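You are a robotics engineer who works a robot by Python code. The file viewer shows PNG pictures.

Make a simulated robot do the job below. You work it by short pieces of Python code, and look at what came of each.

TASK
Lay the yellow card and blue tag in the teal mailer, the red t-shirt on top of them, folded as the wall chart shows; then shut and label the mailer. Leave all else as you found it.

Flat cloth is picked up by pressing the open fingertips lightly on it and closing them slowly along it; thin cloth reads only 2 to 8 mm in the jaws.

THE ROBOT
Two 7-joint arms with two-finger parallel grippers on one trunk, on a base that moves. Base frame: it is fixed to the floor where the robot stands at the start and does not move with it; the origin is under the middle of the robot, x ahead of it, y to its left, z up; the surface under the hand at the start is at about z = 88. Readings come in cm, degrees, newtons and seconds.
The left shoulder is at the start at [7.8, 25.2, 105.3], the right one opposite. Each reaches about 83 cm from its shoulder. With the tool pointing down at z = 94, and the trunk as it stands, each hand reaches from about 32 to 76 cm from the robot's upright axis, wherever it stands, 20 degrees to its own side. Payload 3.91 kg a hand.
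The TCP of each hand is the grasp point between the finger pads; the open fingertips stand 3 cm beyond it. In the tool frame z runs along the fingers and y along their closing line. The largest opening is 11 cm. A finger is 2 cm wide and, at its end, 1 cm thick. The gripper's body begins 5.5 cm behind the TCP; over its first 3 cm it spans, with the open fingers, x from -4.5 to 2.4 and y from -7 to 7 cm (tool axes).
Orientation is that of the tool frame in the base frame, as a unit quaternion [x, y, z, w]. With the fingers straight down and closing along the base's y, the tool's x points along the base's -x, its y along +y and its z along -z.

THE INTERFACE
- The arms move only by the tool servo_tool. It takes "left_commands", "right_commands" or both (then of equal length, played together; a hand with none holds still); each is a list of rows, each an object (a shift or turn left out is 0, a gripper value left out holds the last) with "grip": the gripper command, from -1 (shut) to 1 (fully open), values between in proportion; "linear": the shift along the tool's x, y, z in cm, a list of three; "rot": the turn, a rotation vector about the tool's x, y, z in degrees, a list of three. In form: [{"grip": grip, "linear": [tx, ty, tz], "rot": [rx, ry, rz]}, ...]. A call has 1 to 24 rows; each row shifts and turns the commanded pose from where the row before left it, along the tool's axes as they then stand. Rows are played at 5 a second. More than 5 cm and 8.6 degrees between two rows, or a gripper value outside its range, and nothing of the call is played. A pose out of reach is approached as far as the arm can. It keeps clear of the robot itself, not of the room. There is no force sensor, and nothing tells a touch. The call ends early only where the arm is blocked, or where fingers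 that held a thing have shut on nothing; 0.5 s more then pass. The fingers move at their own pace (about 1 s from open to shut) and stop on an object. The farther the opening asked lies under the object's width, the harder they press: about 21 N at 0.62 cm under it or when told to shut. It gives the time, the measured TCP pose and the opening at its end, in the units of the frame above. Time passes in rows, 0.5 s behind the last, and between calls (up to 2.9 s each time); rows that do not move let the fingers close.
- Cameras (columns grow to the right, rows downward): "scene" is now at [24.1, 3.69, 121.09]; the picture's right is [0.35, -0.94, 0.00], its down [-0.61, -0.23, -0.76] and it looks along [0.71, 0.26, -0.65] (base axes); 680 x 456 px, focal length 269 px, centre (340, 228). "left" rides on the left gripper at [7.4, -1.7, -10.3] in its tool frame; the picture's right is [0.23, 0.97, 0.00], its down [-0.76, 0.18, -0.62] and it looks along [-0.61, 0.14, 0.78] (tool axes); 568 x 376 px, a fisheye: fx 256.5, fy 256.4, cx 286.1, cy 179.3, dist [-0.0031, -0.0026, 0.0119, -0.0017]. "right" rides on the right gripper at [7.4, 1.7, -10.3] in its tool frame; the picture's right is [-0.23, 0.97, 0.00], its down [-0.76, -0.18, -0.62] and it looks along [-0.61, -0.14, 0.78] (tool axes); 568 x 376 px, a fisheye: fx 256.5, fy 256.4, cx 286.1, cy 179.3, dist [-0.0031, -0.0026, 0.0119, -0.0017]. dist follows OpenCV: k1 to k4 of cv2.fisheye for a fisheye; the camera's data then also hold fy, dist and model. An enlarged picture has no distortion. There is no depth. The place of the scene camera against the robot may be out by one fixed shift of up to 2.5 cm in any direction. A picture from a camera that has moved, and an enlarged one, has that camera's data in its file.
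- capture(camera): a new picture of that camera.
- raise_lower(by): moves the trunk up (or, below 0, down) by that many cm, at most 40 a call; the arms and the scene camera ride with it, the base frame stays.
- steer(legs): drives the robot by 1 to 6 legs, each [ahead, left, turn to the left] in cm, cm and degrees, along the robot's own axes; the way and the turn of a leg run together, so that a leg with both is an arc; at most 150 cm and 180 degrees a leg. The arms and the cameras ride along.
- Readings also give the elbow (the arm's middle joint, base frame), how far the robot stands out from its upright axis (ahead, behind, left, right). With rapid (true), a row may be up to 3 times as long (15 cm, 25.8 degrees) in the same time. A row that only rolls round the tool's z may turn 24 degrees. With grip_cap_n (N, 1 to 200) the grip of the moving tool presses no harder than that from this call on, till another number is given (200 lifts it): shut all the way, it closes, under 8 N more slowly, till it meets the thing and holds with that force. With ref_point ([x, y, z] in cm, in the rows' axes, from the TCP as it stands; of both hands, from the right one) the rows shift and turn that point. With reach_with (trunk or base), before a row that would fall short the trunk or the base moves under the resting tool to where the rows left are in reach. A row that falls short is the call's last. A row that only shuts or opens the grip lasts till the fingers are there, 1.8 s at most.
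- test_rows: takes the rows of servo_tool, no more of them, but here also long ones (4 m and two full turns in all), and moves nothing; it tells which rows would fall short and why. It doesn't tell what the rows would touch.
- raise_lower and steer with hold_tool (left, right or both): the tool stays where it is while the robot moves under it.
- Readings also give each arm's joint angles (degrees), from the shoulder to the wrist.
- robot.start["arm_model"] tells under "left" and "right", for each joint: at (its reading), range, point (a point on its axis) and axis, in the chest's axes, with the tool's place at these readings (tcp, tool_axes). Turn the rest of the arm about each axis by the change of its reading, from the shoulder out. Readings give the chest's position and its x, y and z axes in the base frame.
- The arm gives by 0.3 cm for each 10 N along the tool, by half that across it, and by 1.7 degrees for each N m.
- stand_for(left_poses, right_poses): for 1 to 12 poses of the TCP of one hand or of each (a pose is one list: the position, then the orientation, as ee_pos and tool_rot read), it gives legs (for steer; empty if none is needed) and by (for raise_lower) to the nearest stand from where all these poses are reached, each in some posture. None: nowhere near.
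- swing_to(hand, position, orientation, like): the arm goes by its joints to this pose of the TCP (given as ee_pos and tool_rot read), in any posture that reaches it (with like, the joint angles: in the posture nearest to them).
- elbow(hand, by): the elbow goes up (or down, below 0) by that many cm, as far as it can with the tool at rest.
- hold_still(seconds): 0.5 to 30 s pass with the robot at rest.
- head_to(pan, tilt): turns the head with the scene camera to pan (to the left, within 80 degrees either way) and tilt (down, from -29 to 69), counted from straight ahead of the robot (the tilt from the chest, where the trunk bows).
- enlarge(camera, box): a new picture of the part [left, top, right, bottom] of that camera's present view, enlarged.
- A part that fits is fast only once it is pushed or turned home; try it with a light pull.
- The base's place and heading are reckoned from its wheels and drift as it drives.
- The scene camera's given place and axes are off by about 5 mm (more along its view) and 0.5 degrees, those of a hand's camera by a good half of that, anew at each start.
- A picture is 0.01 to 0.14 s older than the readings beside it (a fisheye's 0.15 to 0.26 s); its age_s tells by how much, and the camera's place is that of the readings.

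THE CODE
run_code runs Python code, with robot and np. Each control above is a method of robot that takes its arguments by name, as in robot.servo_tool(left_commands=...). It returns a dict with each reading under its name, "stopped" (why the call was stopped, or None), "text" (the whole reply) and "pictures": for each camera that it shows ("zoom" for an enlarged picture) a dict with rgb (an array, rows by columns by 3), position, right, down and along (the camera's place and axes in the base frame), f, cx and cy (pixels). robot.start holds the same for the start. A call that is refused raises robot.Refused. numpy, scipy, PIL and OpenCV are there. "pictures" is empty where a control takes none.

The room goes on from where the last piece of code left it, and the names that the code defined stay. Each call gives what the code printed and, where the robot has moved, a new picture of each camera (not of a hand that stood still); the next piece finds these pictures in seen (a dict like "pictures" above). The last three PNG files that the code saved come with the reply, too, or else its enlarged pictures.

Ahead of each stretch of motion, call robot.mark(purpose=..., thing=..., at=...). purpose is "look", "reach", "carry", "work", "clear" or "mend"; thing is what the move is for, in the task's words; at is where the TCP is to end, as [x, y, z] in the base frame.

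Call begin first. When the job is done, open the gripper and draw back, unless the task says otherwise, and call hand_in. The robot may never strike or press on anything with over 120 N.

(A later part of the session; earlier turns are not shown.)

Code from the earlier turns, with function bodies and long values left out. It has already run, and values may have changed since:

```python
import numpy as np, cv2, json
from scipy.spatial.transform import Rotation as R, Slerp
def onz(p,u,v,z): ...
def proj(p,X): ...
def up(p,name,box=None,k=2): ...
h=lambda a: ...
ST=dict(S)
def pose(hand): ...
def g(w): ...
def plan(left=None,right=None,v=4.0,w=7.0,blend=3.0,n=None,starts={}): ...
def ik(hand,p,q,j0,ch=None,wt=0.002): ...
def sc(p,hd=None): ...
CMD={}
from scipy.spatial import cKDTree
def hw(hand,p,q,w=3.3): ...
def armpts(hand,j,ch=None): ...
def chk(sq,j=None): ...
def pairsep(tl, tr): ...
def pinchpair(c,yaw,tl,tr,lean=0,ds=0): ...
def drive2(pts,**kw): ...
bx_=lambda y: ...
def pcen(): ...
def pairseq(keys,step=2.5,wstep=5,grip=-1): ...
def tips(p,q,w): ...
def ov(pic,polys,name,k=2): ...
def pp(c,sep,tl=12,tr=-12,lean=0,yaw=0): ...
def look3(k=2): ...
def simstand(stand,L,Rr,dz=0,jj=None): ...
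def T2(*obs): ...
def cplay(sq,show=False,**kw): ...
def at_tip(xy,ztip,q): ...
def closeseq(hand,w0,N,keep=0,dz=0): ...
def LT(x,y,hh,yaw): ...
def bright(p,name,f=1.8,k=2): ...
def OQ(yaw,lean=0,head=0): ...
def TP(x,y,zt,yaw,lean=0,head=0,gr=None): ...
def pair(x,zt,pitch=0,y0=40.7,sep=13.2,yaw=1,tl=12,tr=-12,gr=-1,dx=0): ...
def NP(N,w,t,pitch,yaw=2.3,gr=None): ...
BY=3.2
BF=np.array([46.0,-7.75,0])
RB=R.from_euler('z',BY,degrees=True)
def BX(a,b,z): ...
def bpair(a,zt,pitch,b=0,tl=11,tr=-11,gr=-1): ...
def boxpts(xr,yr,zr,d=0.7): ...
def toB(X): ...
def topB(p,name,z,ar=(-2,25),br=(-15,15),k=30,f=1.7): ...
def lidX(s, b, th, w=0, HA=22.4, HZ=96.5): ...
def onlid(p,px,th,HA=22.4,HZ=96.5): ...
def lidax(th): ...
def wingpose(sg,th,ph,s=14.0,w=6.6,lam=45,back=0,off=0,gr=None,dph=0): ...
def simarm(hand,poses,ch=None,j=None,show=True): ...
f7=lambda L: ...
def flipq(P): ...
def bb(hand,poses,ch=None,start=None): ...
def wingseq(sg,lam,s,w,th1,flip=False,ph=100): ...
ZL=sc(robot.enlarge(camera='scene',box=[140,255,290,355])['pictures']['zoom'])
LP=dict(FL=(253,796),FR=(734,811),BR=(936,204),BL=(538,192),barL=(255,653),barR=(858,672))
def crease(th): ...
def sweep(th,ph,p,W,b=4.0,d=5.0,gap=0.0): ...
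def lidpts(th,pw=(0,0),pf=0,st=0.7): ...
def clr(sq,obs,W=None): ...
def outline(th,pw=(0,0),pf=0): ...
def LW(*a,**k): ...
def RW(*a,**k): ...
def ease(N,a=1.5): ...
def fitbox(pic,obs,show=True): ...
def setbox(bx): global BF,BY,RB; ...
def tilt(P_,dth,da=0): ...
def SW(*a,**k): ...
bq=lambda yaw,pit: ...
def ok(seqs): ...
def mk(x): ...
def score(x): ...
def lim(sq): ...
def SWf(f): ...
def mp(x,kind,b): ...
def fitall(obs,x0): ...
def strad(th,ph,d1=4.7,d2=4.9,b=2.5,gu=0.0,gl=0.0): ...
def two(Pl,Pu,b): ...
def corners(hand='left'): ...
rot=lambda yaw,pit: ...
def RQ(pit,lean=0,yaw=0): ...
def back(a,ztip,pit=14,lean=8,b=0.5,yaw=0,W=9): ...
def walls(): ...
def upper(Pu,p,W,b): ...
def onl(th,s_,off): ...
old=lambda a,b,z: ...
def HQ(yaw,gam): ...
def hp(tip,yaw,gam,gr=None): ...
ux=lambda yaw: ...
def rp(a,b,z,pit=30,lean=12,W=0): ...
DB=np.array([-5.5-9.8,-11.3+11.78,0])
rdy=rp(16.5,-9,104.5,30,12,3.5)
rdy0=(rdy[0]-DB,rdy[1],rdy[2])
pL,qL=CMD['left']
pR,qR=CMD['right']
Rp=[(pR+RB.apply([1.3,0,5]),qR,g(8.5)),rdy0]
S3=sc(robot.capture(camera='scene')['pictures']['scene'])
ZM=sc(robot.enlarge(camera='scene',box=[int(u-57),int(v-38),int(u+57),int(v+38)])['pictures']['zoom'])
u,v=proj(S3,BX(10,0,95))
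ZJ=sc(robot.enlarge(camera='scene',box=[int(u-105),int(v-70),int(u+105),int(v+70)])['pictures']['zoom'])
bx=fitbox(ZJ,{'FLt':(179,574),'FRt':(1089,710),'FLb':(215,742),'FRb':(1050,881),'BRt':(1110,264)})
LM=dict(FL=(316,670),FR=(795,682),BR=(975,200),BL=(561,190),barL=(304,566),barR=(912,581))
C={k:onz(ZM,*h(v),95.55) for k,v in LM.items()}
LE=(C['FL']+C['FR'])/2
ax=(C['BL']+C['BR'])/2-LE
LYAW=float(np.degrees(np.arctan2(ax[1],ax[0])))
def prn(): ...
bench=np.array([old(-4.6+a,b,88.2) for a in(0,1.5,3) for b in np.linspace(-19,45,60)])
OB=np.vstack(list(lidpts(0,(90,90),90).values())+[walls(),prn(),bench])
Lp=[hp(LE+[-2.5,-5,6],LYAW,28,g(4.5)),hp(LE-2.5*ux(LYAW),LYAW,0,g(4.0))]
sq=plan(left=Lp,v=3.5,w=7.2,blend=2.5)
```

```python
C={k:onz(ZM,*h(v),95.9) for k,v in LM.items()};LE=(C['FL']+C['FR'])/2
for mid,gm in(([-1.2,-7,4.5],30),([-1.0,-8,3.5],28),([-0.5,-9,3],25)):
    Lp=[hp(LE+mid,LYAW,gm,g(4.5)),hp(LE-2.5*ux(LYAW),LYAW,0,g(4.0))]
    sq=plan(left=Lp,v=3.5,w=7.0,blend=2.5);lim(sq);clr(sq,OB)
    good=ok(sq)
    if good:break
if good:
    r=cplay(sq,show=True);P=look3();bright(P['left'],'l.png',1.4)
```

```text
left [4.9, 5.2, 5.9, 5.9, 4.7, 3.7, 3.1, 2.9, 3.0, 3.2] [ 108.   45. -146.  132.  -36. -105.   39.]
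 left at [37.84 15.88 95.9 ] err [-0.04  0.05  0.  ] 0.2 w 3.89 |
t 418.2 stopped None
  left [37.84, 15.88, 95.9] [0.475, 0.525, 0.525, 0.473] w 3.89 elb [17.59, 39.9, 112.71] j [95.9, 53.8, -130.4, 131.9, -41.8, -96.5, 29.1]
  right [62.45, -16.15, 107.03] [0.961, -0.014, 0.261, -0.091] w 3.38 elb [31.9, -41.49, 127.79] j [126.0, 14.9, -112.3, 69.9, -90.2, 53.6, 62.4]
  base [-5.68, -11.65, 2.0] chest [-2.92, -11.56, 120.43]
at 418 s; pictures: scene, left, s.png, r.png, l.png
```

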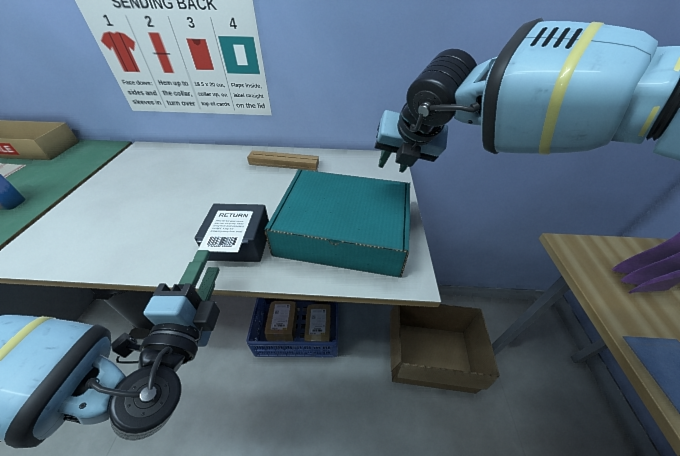

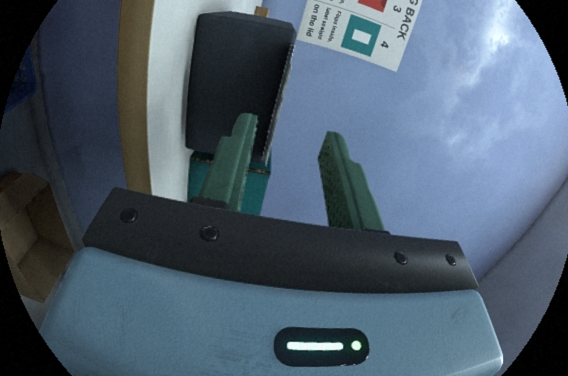

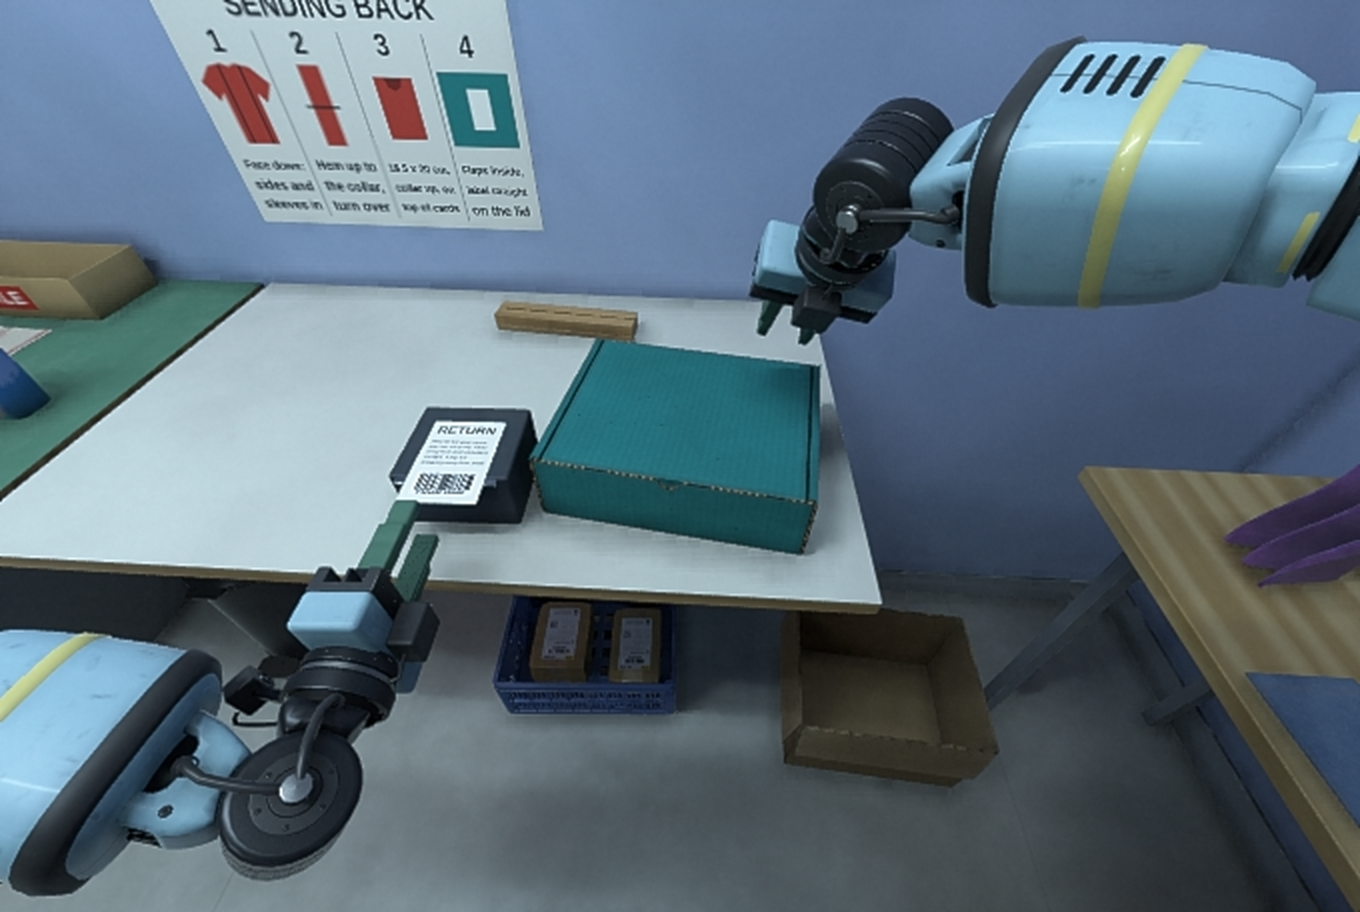

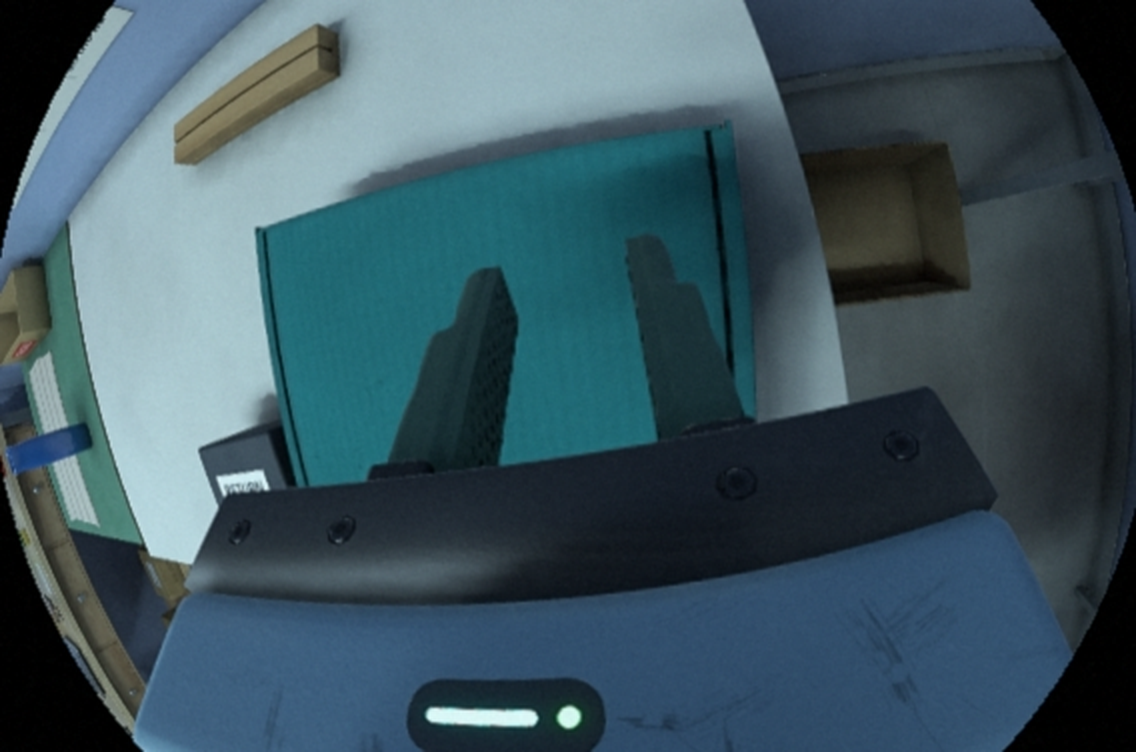

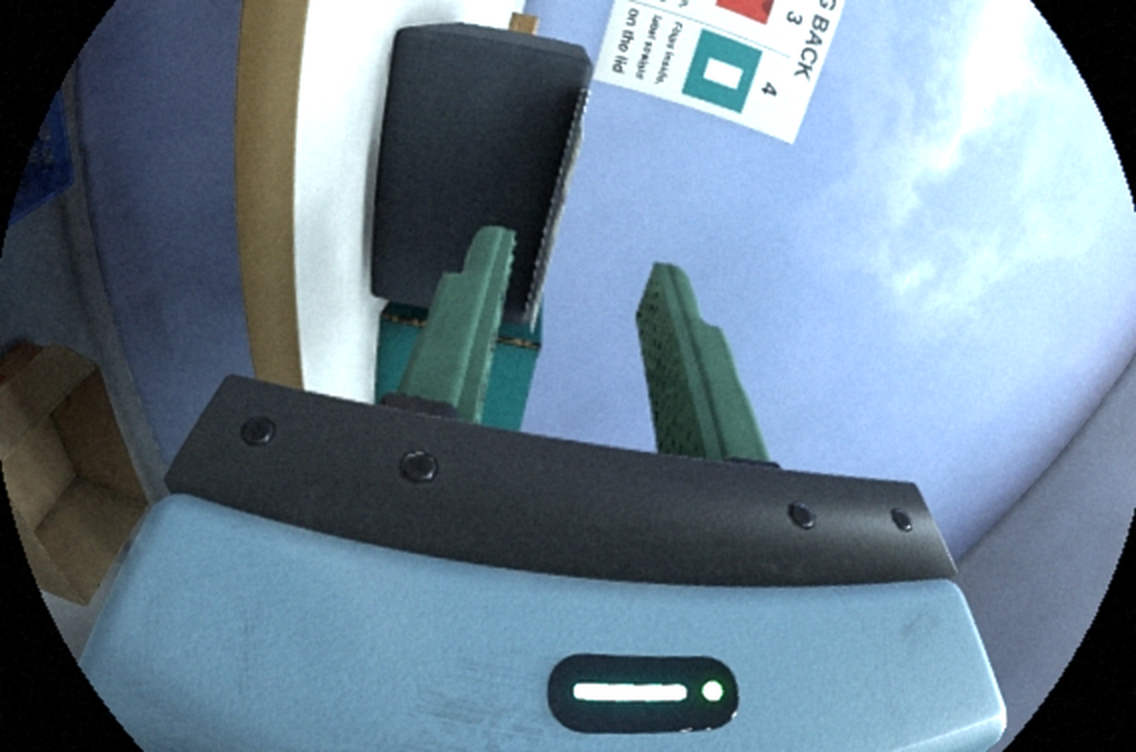

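```python
ZN=robot.enlarge(camera='left',box=[220,30,360,180])['pictures']['zoom']
Zb=dict(ZN);Zb['rgb']=np.clip(ZN['rgb']*1.6,0,255).astype(np.uint8)
ov(Zb,tips(*pose('left'),ST['left_grip_width'])+[np.array([C['FL'],C['FR']])],'zn.png')
ZO=sc(robot.enlarge(camera='scene',box=[160,195,286,295])['pictures']['zoom'])
ov(ZO,tips(*pose('left'),ST['left_grip_width']),'zo.png')
```

```text
at 418 s; pictures: zn.png, zo.png
```

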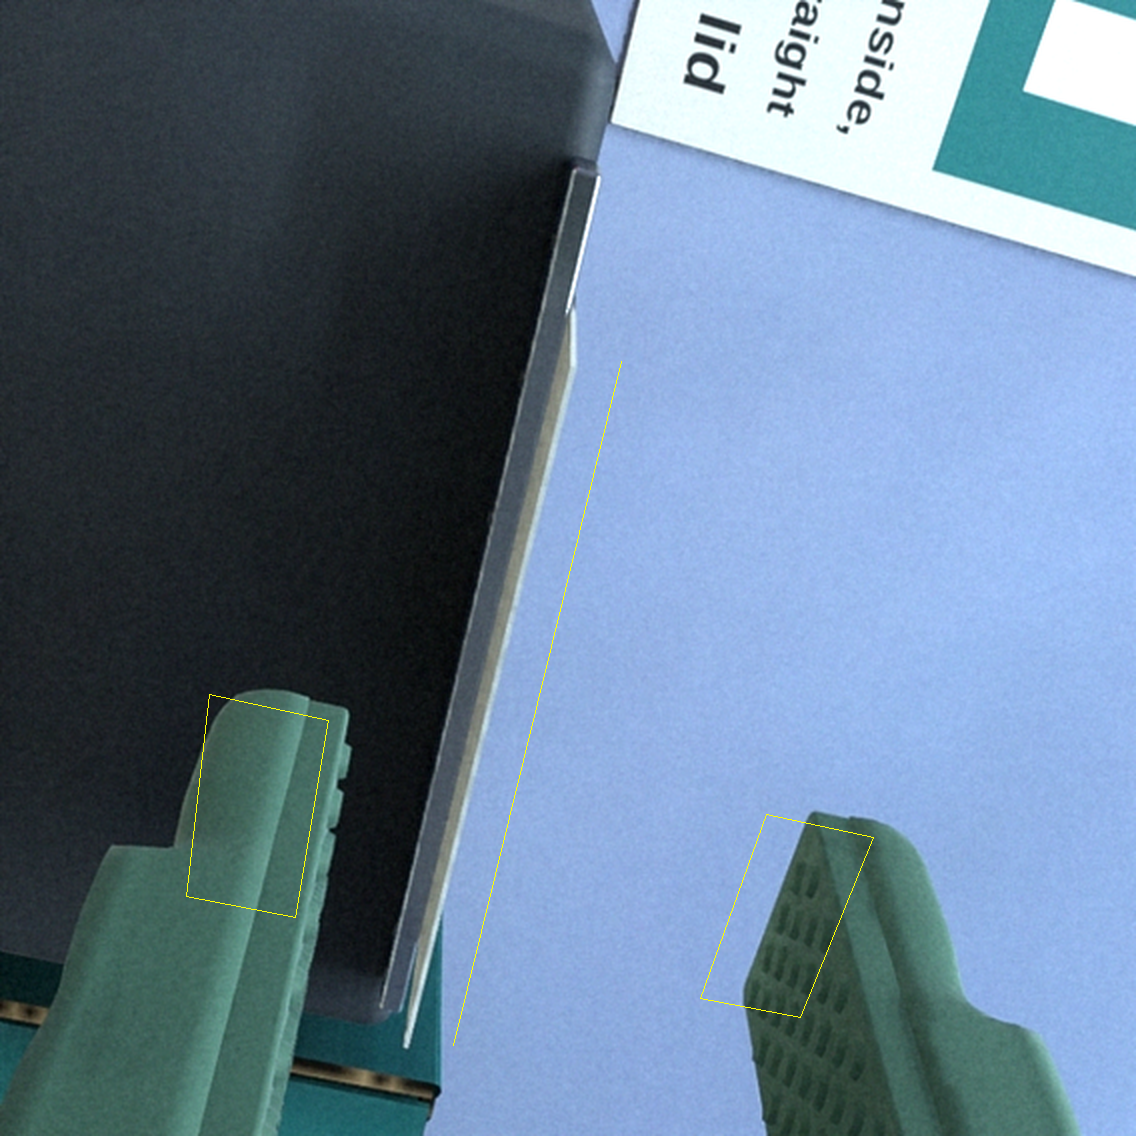

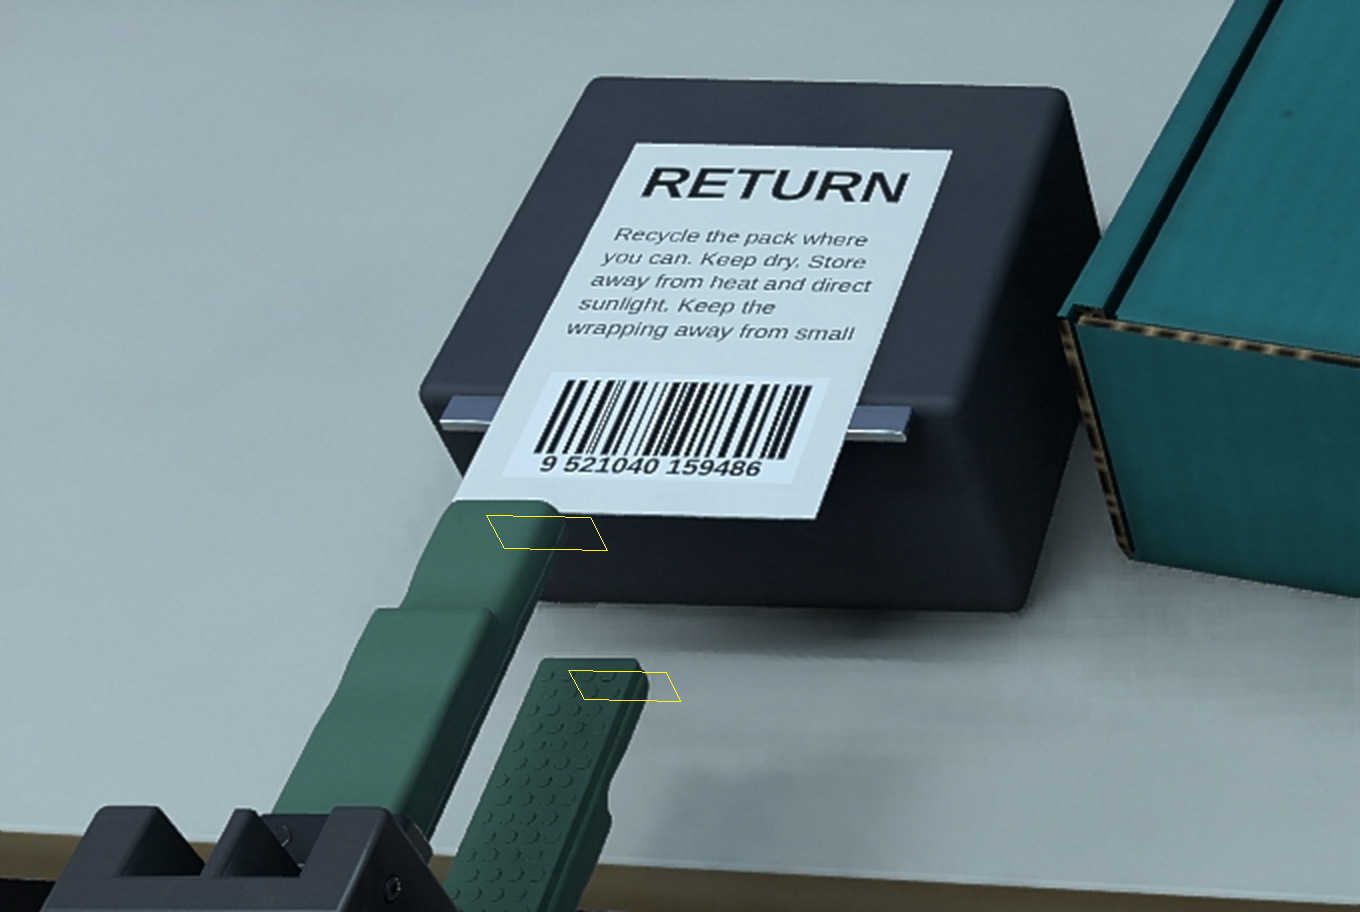

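```python
LE=np.array([LE[0],LE[1]-0.05,95.22]);print(LE)
G0=hp(LE+1.75*ux(LYAW),LYAW,0)
sq=plan(left=[hp(LE-0.5*ux(LYAW),LYAW,0,g(3.2)),(G0[0],G0[1],g(2.4))],v=1.4,blend=1,starts=dict(CMD))
sq['left']+=[(G0[0],G0[1],g(1.2)),(G0[0],G0[1],-1),(G0[0],G0[1],-1)];lim(sq)
robot.mark(purpose='reach',thing='label',at=[float(x) for x in G0[0]])
if ok(sq):
    r=cplay(sq,grip_cap_n=22)
    ZN=robot.enlarge(camera='left',box=[220,30,360,230])['pictures']['zoom'];bright(ZN,'zn.png',1.6)
    ZO=sc(robot.enlarge(camera='scene',box=[160,195,286,295])['pictures']['zoom']);up(ZO,'zo.png')
```

```text
[43.35 16.32 95.22]
 left at [42.1  16.19 95.3 ] err [-0.01 -0.01  0.08] 0.2 w 0.03 |
at 421 s; pictures: scene, left, zn.png, zo.png
```

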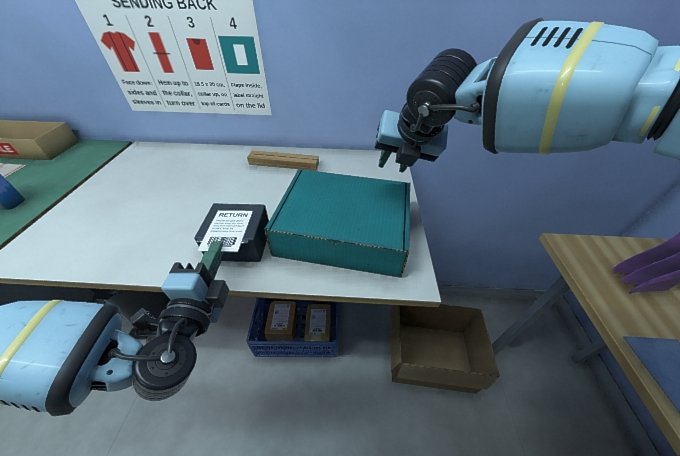

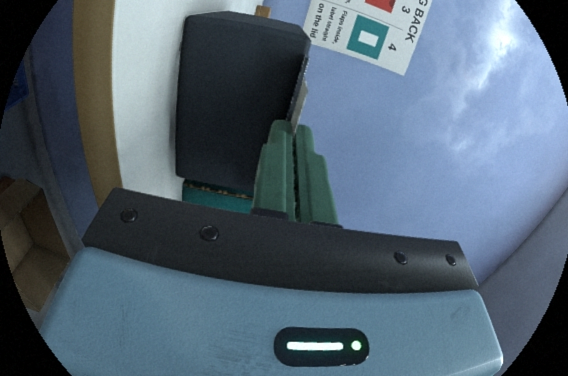

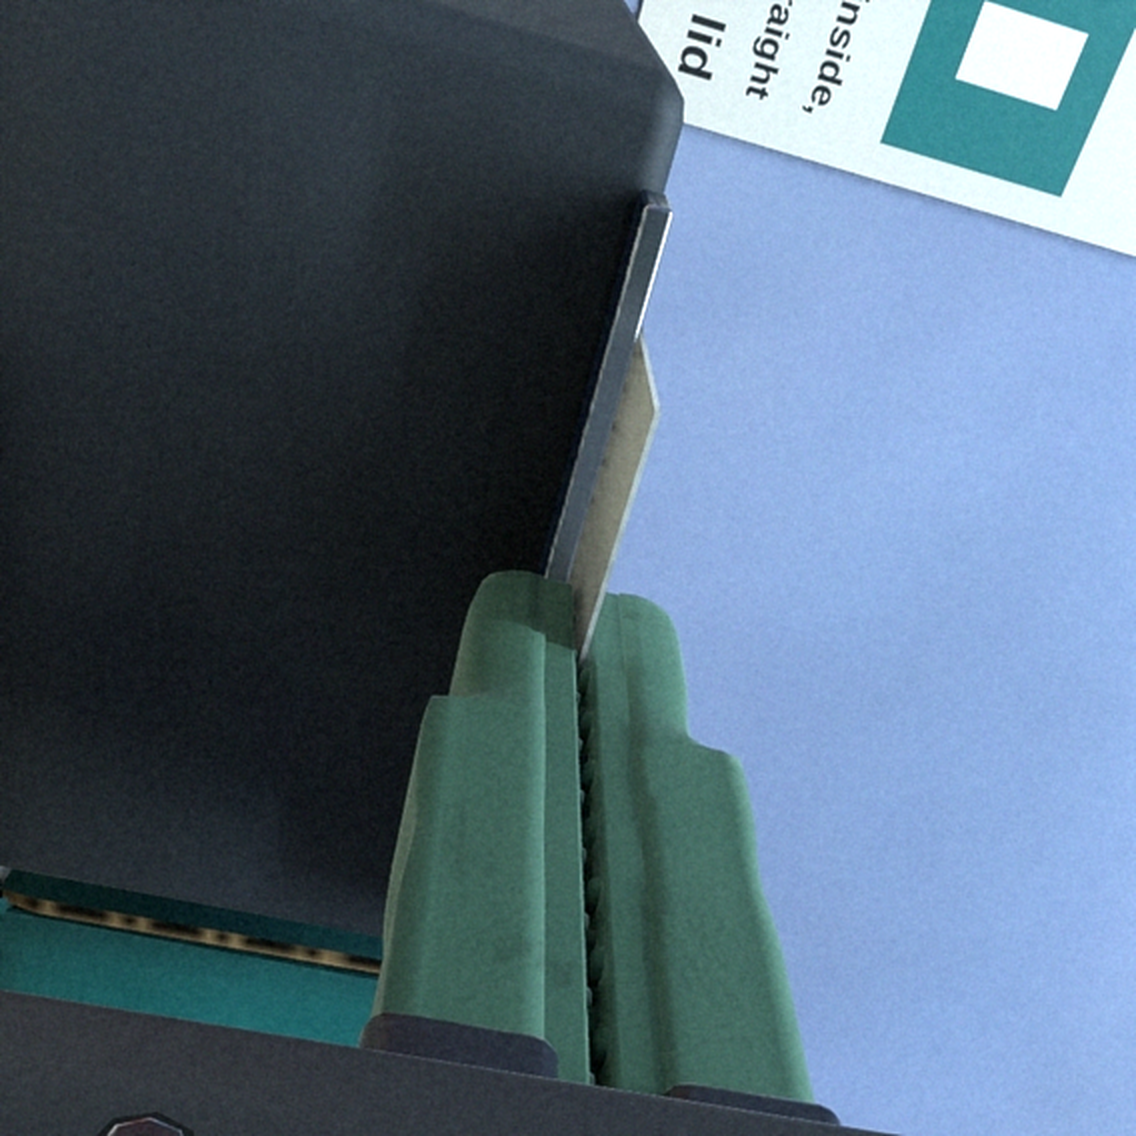

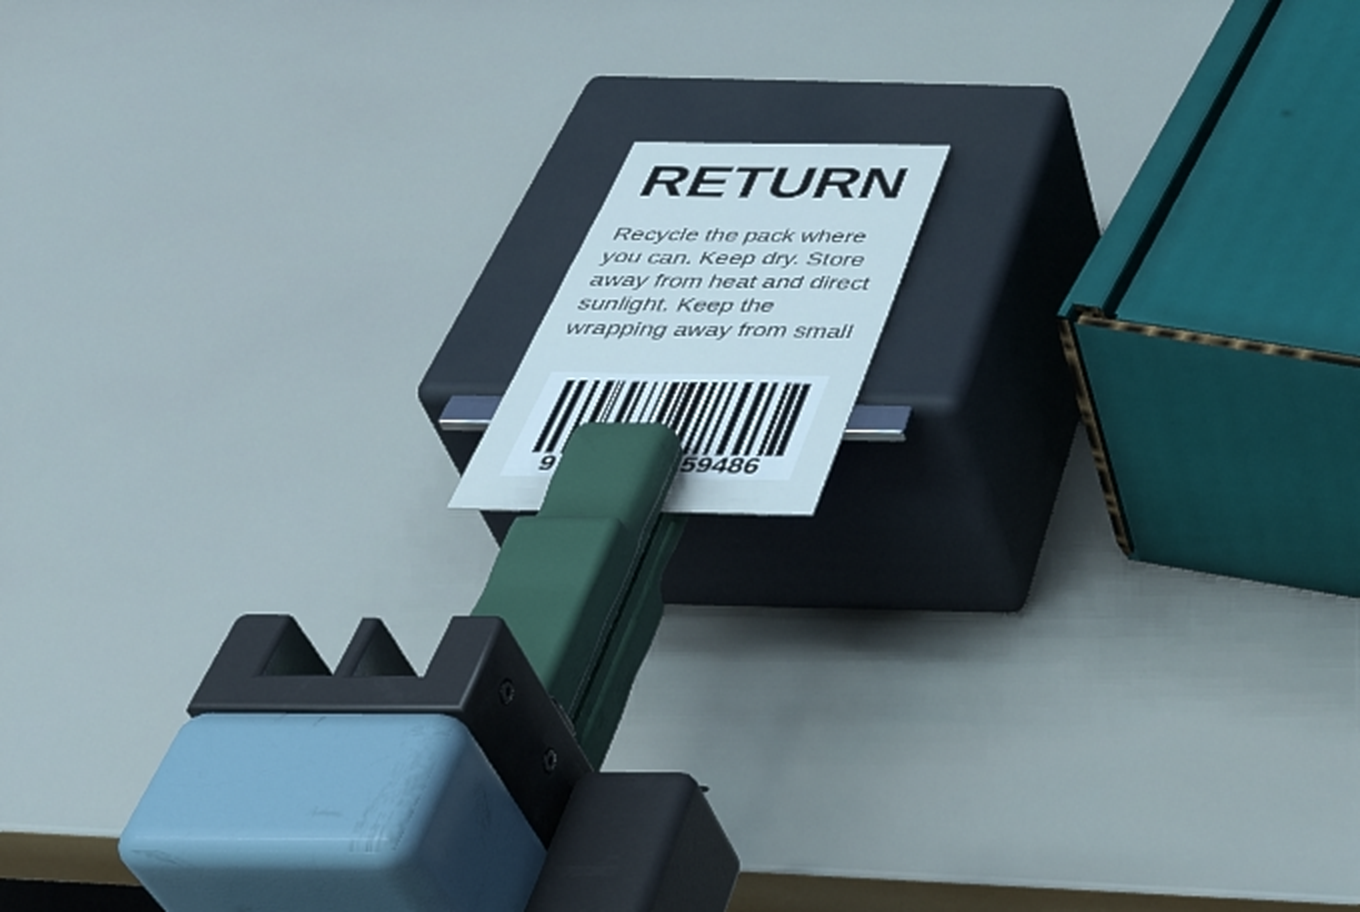

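```python
T0=LE+1.75*ux(LYAW)
sq=plan(left=[hp(T0-0.8*ux(LYAW)+[0,0,1.5],LYAW,0,-1),hp(T0-0.6*ux(LYAW)+[0,0,4],LYAW,0,-1),hp(T0+[1.0,-1.5,7.0],LYAW-1,0,-1)],v=1.3,blend=1.2,starts=dict(CMD));lim(sq)
robot.mark(purpose='carry',thing='label',at=[float(x) for x in hp(BX(7.3,0,98),BY,10)[0]])
if ok(sq):
    r=cplay(sq)
    ZN=robot.enlarge(camera='left',box=[200,0,400,200])['pictures']['zoom'];bright(ZN,'zn.png',1.4)
    ZO=sc(robot.enlarge(camera='scene',box=[160,170,310,280])['pictures']['zoom']);up(ZO,'zo.png')
```

```text
left at [ 43.12  14.73 102.26] err [ 0.02 -0.02  0.04] 0.1 w 0.03 |
at 423 s; pictures: scene, left, zn.png, zo.png
```

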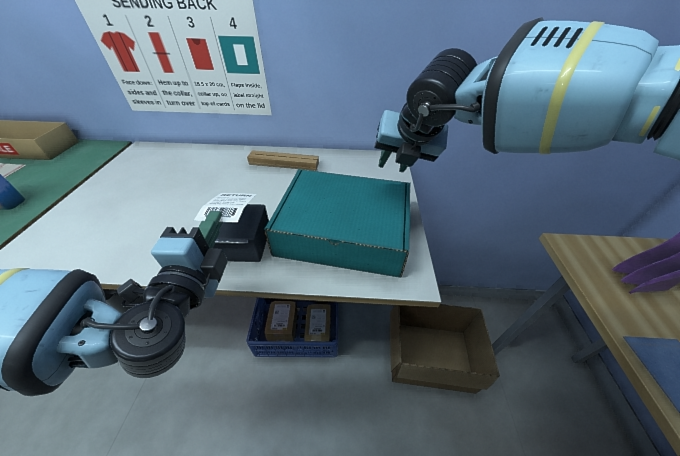

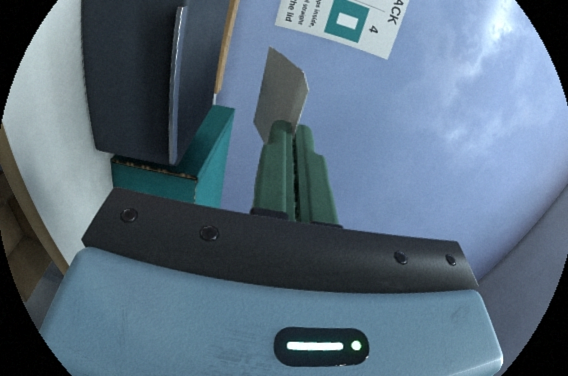

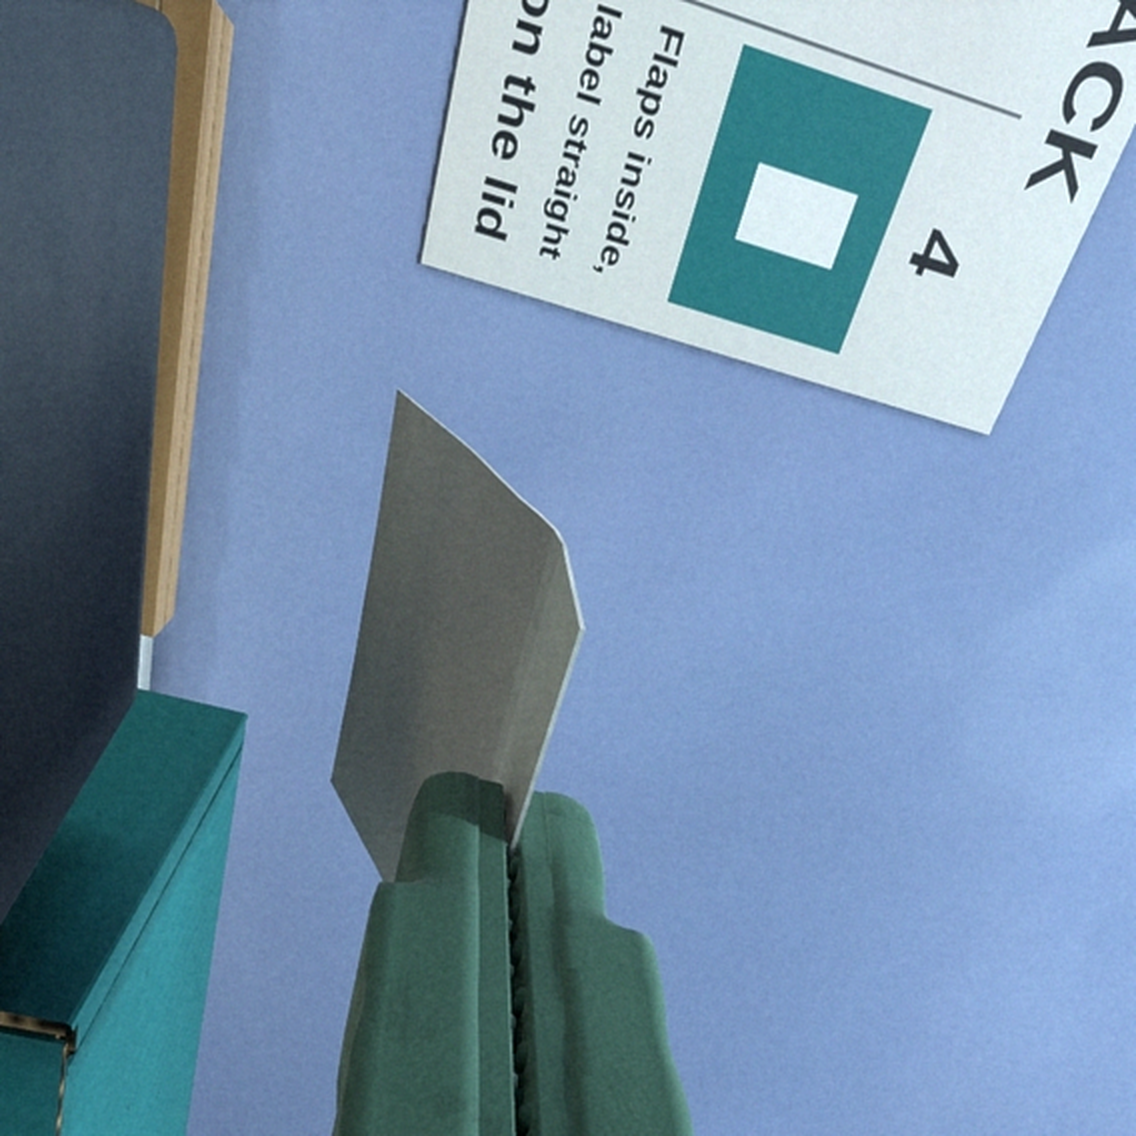

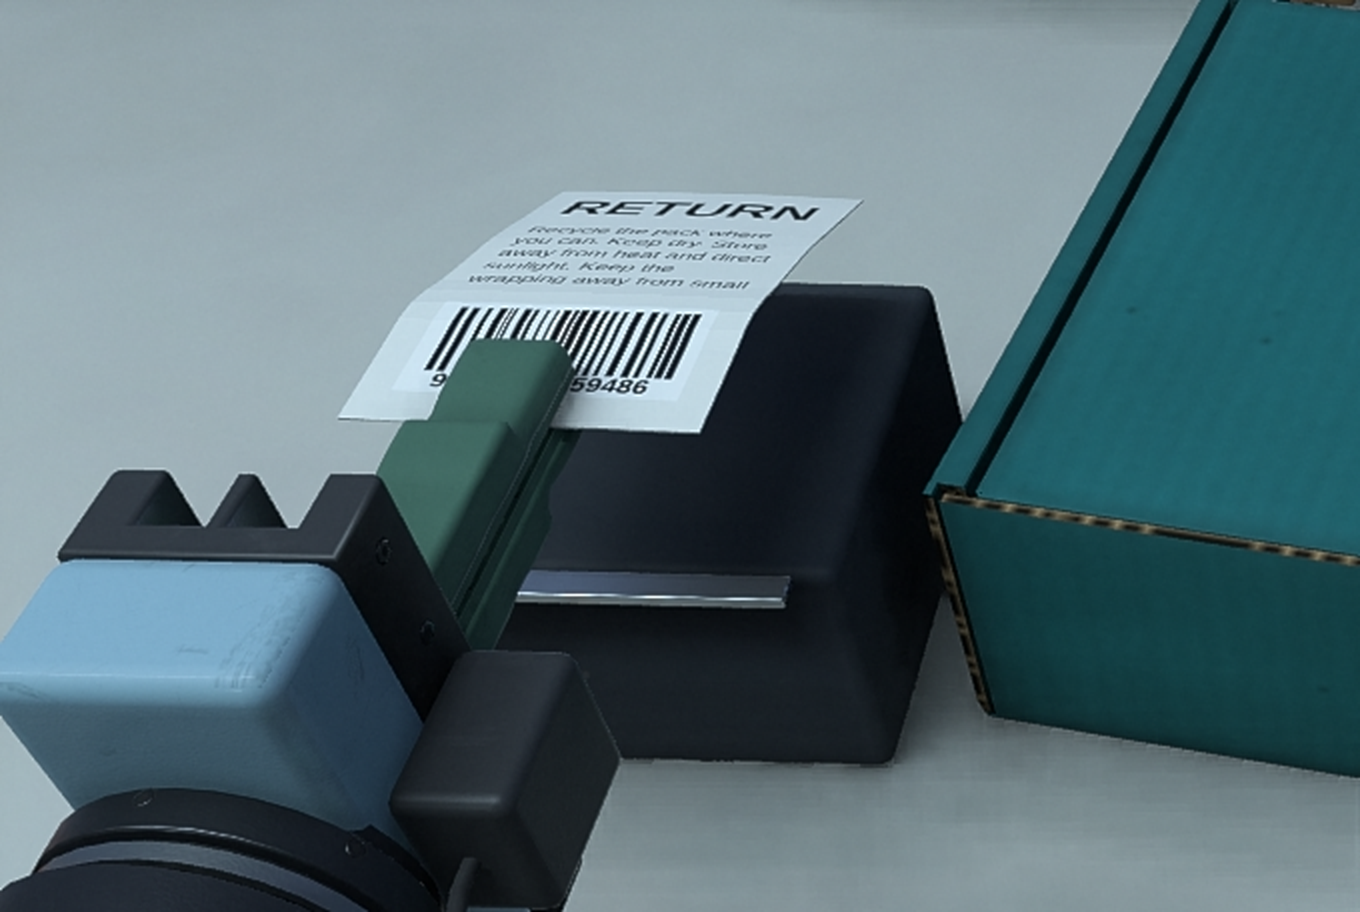

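```python
pL,qL=pose('left')
for k,a,b in(('FL',(339,418),(584,630)),('BL',(561,192),(398,390)),('BR',(863,200),(331,780))):
    X,e=T2((ZO,a),(ZN,b));print(k,X,e,'tool',qL.inv().apply(X-pL).round(2))
zf=102.6
A,B_=onz(ZO,*h((339,418)),zf),onz(ZO,*h((701,432)),zf);print(A,B_,'edge yaw',np.degrees(np.arctan2(A[1]-B_[1],A[0]-B_[0]))-90,np.linalg.norm(A-B_),'tool',qL.inv().apply((A+B_)/2-pL).round(2))
for zb in(99.8,100.3):
    A2,B2=onz(ZO,*h((561,192)),zb),onz(ZO,*h((863,200)),zb);m=(A2+B2)/2-(A+B_)/2;print('far edge yaw',np.degrees(np.arctan2(A2[1]-B2[1],A2[0]-B2[0]))-90,np.linalg.norm(A2-B2),'axis',np.degrees(np.arctan2(m[1],m[0])),np.linalg.norm(m))
print('hand yaw',LYAW-1)
u,v=proj(S3,BX(10,0,95))
ZJ=sc(robot.enlarge(camera='scene',box=[int(u-105),int(v-70),int(u+105),int(v+70)])['pictures']['zoom']);topB(ZJ,'tb.png',96.5,ar=(-2,25),br=(-16,16),f=1.5)
```

```text
FL [ 44.15  18.7  102.71] [0.16, 0.16] tool [3.87 0.45 1.34]
BL [ 55.09  19.48 100.22] [0.2, 0.2] tool [ 3.78 -2.02 12.32]
BR [ 55.73  11.9  100.19] [0.22, 0.22] tool [-3.83 -2.05 12.35]
[ 44.38  19.01 102.6 ] [ 44.92  11.35 102.6 ] edge yaw 4.037951132760696 7.682605373089256 tool [0.33 0.34 1.56]
far edge yaw 4.94084369720612 7.748172716081643 axis 5.269376893590669 11.861232323609928
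far edge yaw 4.940843697206148 7.637948407103381 axis 3.6238357934534657 11.127492125453676
hand yaw 4.660082414762036
at 423 s; pictures: tb.png
```

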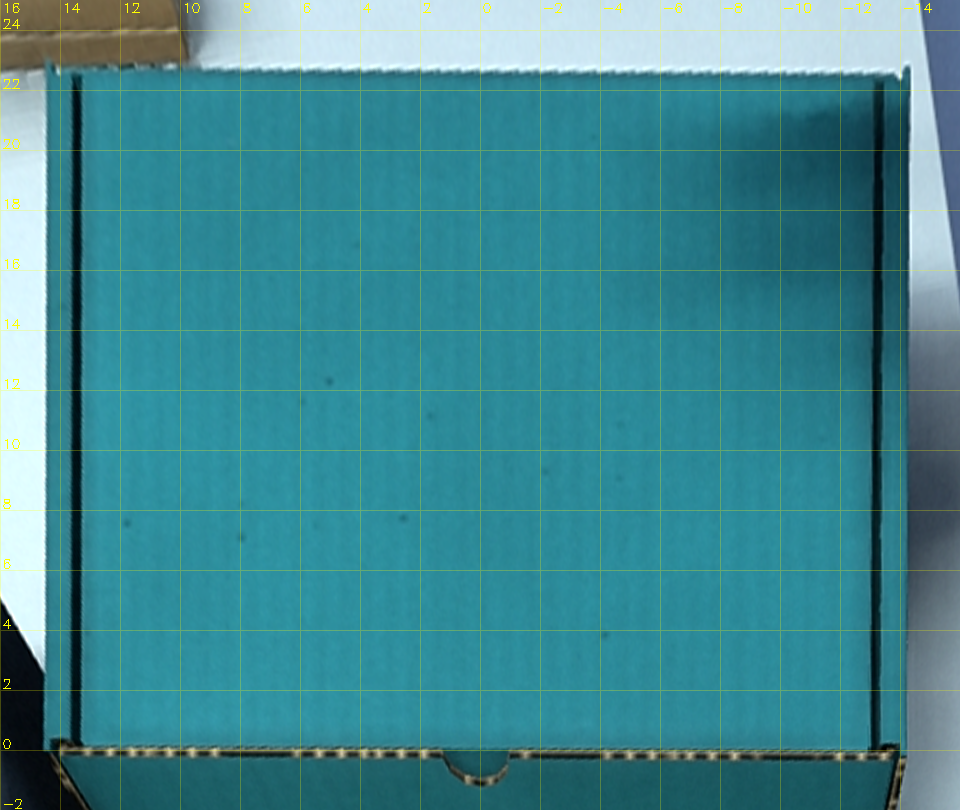

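```python
setbox([BF[0],BF[1],-4.5])
def rp(a,b,z,pit=30,lean=0,W=3.4):
    """a,z: the lower edge of the right fingertips"""
    q=RQ(pit,lean);return (BX(a,b,z)-q.apply([-0.8,0,3]),q,g(W))
LT=lambda a,z,gam,gr=-1:hp(BX(a,-0.2,z),BY,gam,gr)
Lp=[hp(BX(4.0,11,103.2),0,3,-1),hp(BX(7.3,1.5,102.2),BY+0.5,7,-1),LT(7.45,100.8,8)]
pR,qR=pose('right')
Rp=[rp(15.2,-7,105,30,9),rp(15.2,-1,103,30,1),rp(15.2,0,102,30)]
sq=plan(Lp,Rp,v=2.8,w=5,blend=2.5,starts={'left':CMD['left']});lim(sq);chk(sq)
OB=np.vstack(list(lidpts(0,(90,90),90).values())+[walls(),prn()[:-27],bench]);clr(sq,OB)
full={'left':sq['left']+[LT(7.05,98.1,12),LT(7.05,98.1,12),LT(2.5,99.5,12),hp(BX(-3,12,103),BY,25)],'right':sq['right']+[rp(15.2,0,100),rp(15.2,0,96.3),rp(15.2,0,96.3),rp(7.4,0,96.3)]}
chk({k:v[-5:] for k,v in full.items()});good=ok(full);print(good)
```

```text
clear [24.8, 21.7, 18.7, 15.7, 12.6, 8.9, 5.4, 4.1, 3.8, 3.8]
{'left': array([ 101.,   22., -107.,  106.,   -9.,  -80.,   16.]), 'right': array([ 121.,  -10., -115.,   43.,  -89.,   65.,   62.])}
left [5.8, 5.4, 5.0, 4.4, 4.3, 3.8, 3.1, 2.4, 1.9, 1.7] [ 101.   22. -107.  106.   -9.  -80.   16.]
right [7.1, 7.3, 7.6, 7.8, 7.9, 7.6, 7.1, 6.6, 6.0, 5.4] [ 121.  -10. -115.   43.  -89.   65.   62.]
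clear [3.8, 4.3, 1.1, 3.4, 3.7]
{'left': array([ 109.,   50., -105.,  136.,   11.,  -77.,    6.]), 'right': array([ 124.,   -4., -119.,   71.,  -98.,   62.,   86.])}
True
at 423 s; pictures: scene
```

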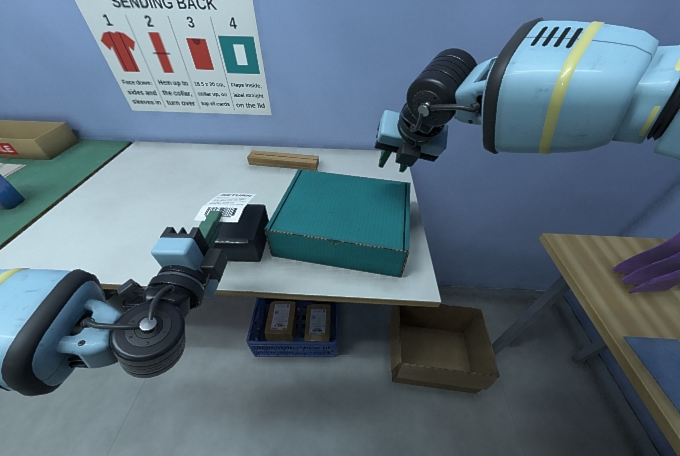

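```python
for pit,gam in((30,9),(26,10),(23,10),(20,10)):
    f2={'left':sq['left'][:-1]+[LT(7.45,100.8,8),LT(7.05,98.0,gam),LT(7.05,98.0,gam),LT(7.05,98.7,gam)],'right':sq['right'][:-1]+[rp(15.2,0,101.5,pit),rp(15.2,0,99.5,pit),rp(15.2,0,96.3,pit),rp(15.2,0,96.3,pit)]}
    print(pit,gam);chk({k:v[-4:] for k,v in f2.items()});print(ok(f2))
```

```text
30 9
clear [3.5, 4.3, 1.2, 0.6]
{'left': array([  98.,   22., -108.,  105.,  -11.,  -79.,   17.]), 'right': array([ 116.,  -10., -117.,   42.,  -92.,   61.,   65.])}
True
26 10
clear [4.1, 4.8, 1.8, 1.2]
{'left': array([  99.,   22., -107.,  106.,   -9.,  -79.,   16.]), 'right': array([ 114.,  -13., -114.,   33.,  -88.,   64.,   57.])}
True
23 10
clear [4.5, 5.3, 2.3, 1.7]
{'left': array([  99.,   22., -107.,  106.,   -9.,  -79.,   16.]), 'right': array([ 112.,  -16., -112.,   23.,  -86.,   67.,   49.])}
True
20 10
clear [4.9, 5.8, 2.7, 2.2]
{'left': array([  99.,   22., -107.,  106.,   -9.,  -79.,   16.]), 'right': array([ 109.,  -21., -109.,   11.,  -85.,   70.,   41.])}
right hand would fall short: row 10, 11, 12, 13 (row 10: the arm would meet the robot's body; short by 0.4 cm and 3.0 degrees; the last pose is in reach with the trunk moved by -5.0 cm; with reach_with the robot looks for a place from which the rows are in reach)
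False
at 423 s; pictures: scene
```

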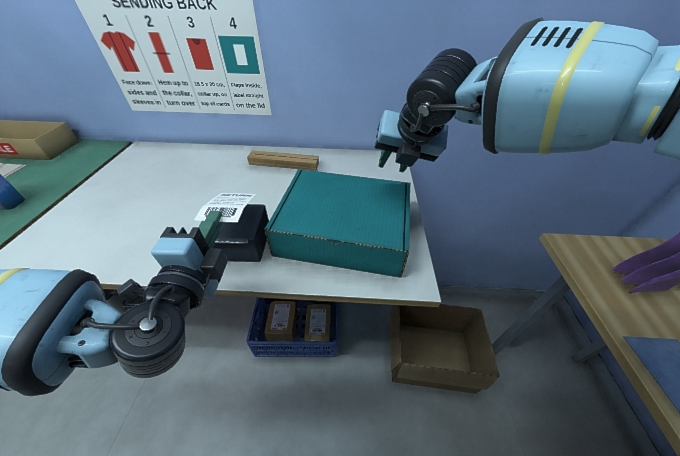

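```python
def rp(a,b,z,pit=28,yaw=0,W=3.4):
    q=RQ(pit,0,yaw);return (BX(a,b,z)-q.apply([-0.8,0,3]),q,g(W))
for pit,yaw in((27,25),(27,35),(24,35),(27,45)):
    f2={'left':sq['left'][:-2]+[LT(7.45,100.8,8),LT(7.05,98.0,10),LT(7.05,98.0,10),LT(7.05,98.7,10)],'right':sq['right'][:-2]+[rp(14.8,0,101.5,pit,yaw),rp(14.8,0,99.5,pit,yaw),rp(14.8,0,96.3,pit,yaw),rp(14.8,0,96.3,pit,yaw)]}
    print(pit,yaw);chk({k:v[-4:] for k,v in f2.items()});print(ok(f2))
```

```text
27 25
clear [2.9, 3.7, 1.4, 0.7]
{'left': array([  99.,   22., -107.,  106.,   -9.,  -79.,   16.]), 'right': array([ 115.,   -3., -111.,   47.,  -87.,   55.,   35.])}
True
27 35
clear [2.6, 3.3, 0.6, 0.4]
{'left': array([  99.,   22., -107.,  106.,   -9.,  -79.,   16.]), 'right': array([ 114.,   -1., -108.,   47.,  -85.,   54.,   22.])}
True
24 35
clear [3.0, 3.8, 1.0, 0.8]
{'left': array([  99.,   22., -107.,  106.,   -9.,  -79.,   16.]), 'right': array([ 113.,   -4., -106.,   41.,  -83.,   58.,   17.])}
True
27 45
clear [2.5, 3.3, 0.3, 0.1]
{'left': array([  99.,   22., -107.,  106.,   -9.,  -79.,   16.]), 'right': array([ 112.,   -0., -104.,   45.,  -82.,   55.,    7.])}
True
at 423 s; pictures: scene
```

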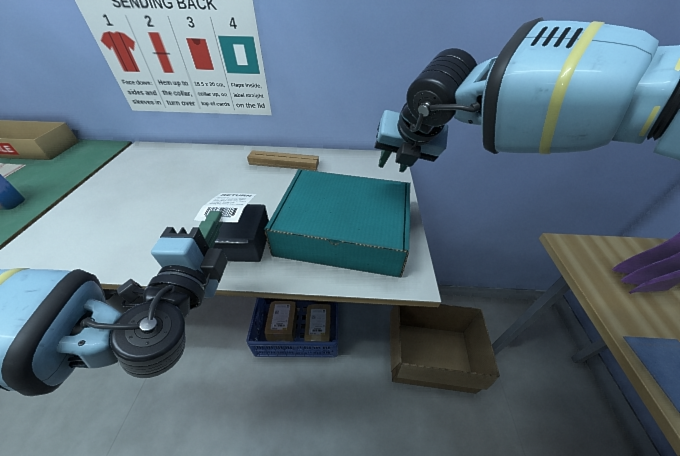

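```python
def near(Lx,Rx):
    Jl,_=ik('left',Lx[0],Lx[1],np.array([99,22,-107,106,-9,-79,16.]),wt=0.01);Jr,_=ik('right',Rx[0],Rx[1],np.array([116,-8,-117,45,-92,61,55.]),wt=0.01)
    A={'Lh':hw('left',Lx[0],Lx[1],1.0),'La':armpts('left',Jl)};B_={'Rh':hw('right',Rx[0],Rx[1],3.4),'Ra':armpts('right',Jr)}
    for ka,a in A.items():
        for kb,b in B_.items():
            d,i=cKDTree(a).query(b);k=d.argmin()
            if d[k]<6:print(' ',ka,kb,d[k].round(1),toB(a[i[k]]),toB(b[k]),'Rtool',Rx[1].inv().apply(b[k]-Rx[0]).round(1))
for pit,yaw in((27,0),(24,0),(24,15),(27,35)):
    print(pit,yaw);near(LT(7.05,98.0,10),rp(15.3,0,96.5,pit,yaw))
```

```text
27 0
  Lh Rh 3.0 [ 7.31 -0.7  99.48] [  8.14  -0.68 102.39] Rtool [-4.5  0.7 -5.5]
  Lh Ra 4.5 [ -2.17  -4.7  106.53] [ -1.26  -5.68 110.78] Rtool [ -9.1   5.7 -17.2]
24 0
  Lh Rh 3.5 [ 7.31 -0.7  99.48] [  8.46  -0.68 102.76] Rtool [-4.5  0.7 -5.5]
  Lh Ra 4.5 [ -1.49  -4.7  106.41] [ -0.79  -5.22 110.79] Rtool [ -9.7   5.2 -16.6]
24 15
  Lh Rh 3.4 [ 7.31  0.8  99.48] [  7.99   0.86 102.76] Rtool [-4.5 -2.7 -5.5]
  Lh Ra 5.4 [ -2.85  -4.7  106.65] [ -1.82  -6.11 111.8 ] Rtool [-11.1   1.5 -18.3]
27 35
  Lh Rh 1.8 [  4.53   0.9  100.98] [  5.54   1.47 102.39] Rtool [-4.5 -6.8 -5.5]
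at 423 s; pictures: none, as the robot has not moved
```

```python
Rp=[rp(15.3,-7,105,28),rp(15.3,-1,103,26),rp(15.3,0,101.8,26)]
sq=plan(Lp,Rp,v=2.8,w=5,blend=2.5,starts={'left':CMD['left']});lim(sq)
if ok(sq):
    r=cplay(sq,show=True)
    ZN=robot.enlarge(camera='left',box=[200,0,400,200])['pictures']['zoom'];bright(ZN,'zn.png',1.4)
    u,v=proj(S3,BX(11,0,96.5))
    ZO=sc(robot.enlarge(camera='scene',box=[int(u-84),int(v-56),int(u+84),int(v+56)])['pictures']['zoom'])
    TGT=np.array([BX(5.5,3.83,96.6),BX(5.5,-3.83,96.6),BX(17.1,-3.83,96.6),BX(17.1,3.83,96.6)])
    ov(ZO,[TGT],'zo.png')
    PR=robot.capture(camera='right')['pictures']['right'];ov(PR,[np.vstack([np.linspace(a,b,8) for a,b in zip(TGT,np.roll(TGT,-1,0))])],'r.png')
```

```text
left at [ 52.82  -5.86 101.2 ] err [-0.05 -0.03 -0.02] 0.2 w 0.03 | right at [ 63.05  -6.42 104.82] err [-0.03  0.01 -0.03] 0.2 w 3.38 |
t 425.1 stopped None
  left [52.82, -5.86, 101.2] [0.553, 0.512, 0.446, 0.483] w 0.03 elb [29.2, 24.4, 113.91] j [101.0, 21.7, -108.1, 106.2, -9.5, -79.7, 16.9]
  right [63.05, -6.42, 104.82] [0.973, -0.038, 0.226, 0.01] w 3.38 elb [31.1, -25.51, 123.6] j [119.0, -12.8, -112.8, 33.3, -85.5, 68.2, 54.5]
  base [-5.68, -11.65, 2.0] chest [-2.91, -11.55, 120.43]
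at 425 s; pictures: scene, right, left, zn.png, zo.png, r.png
```

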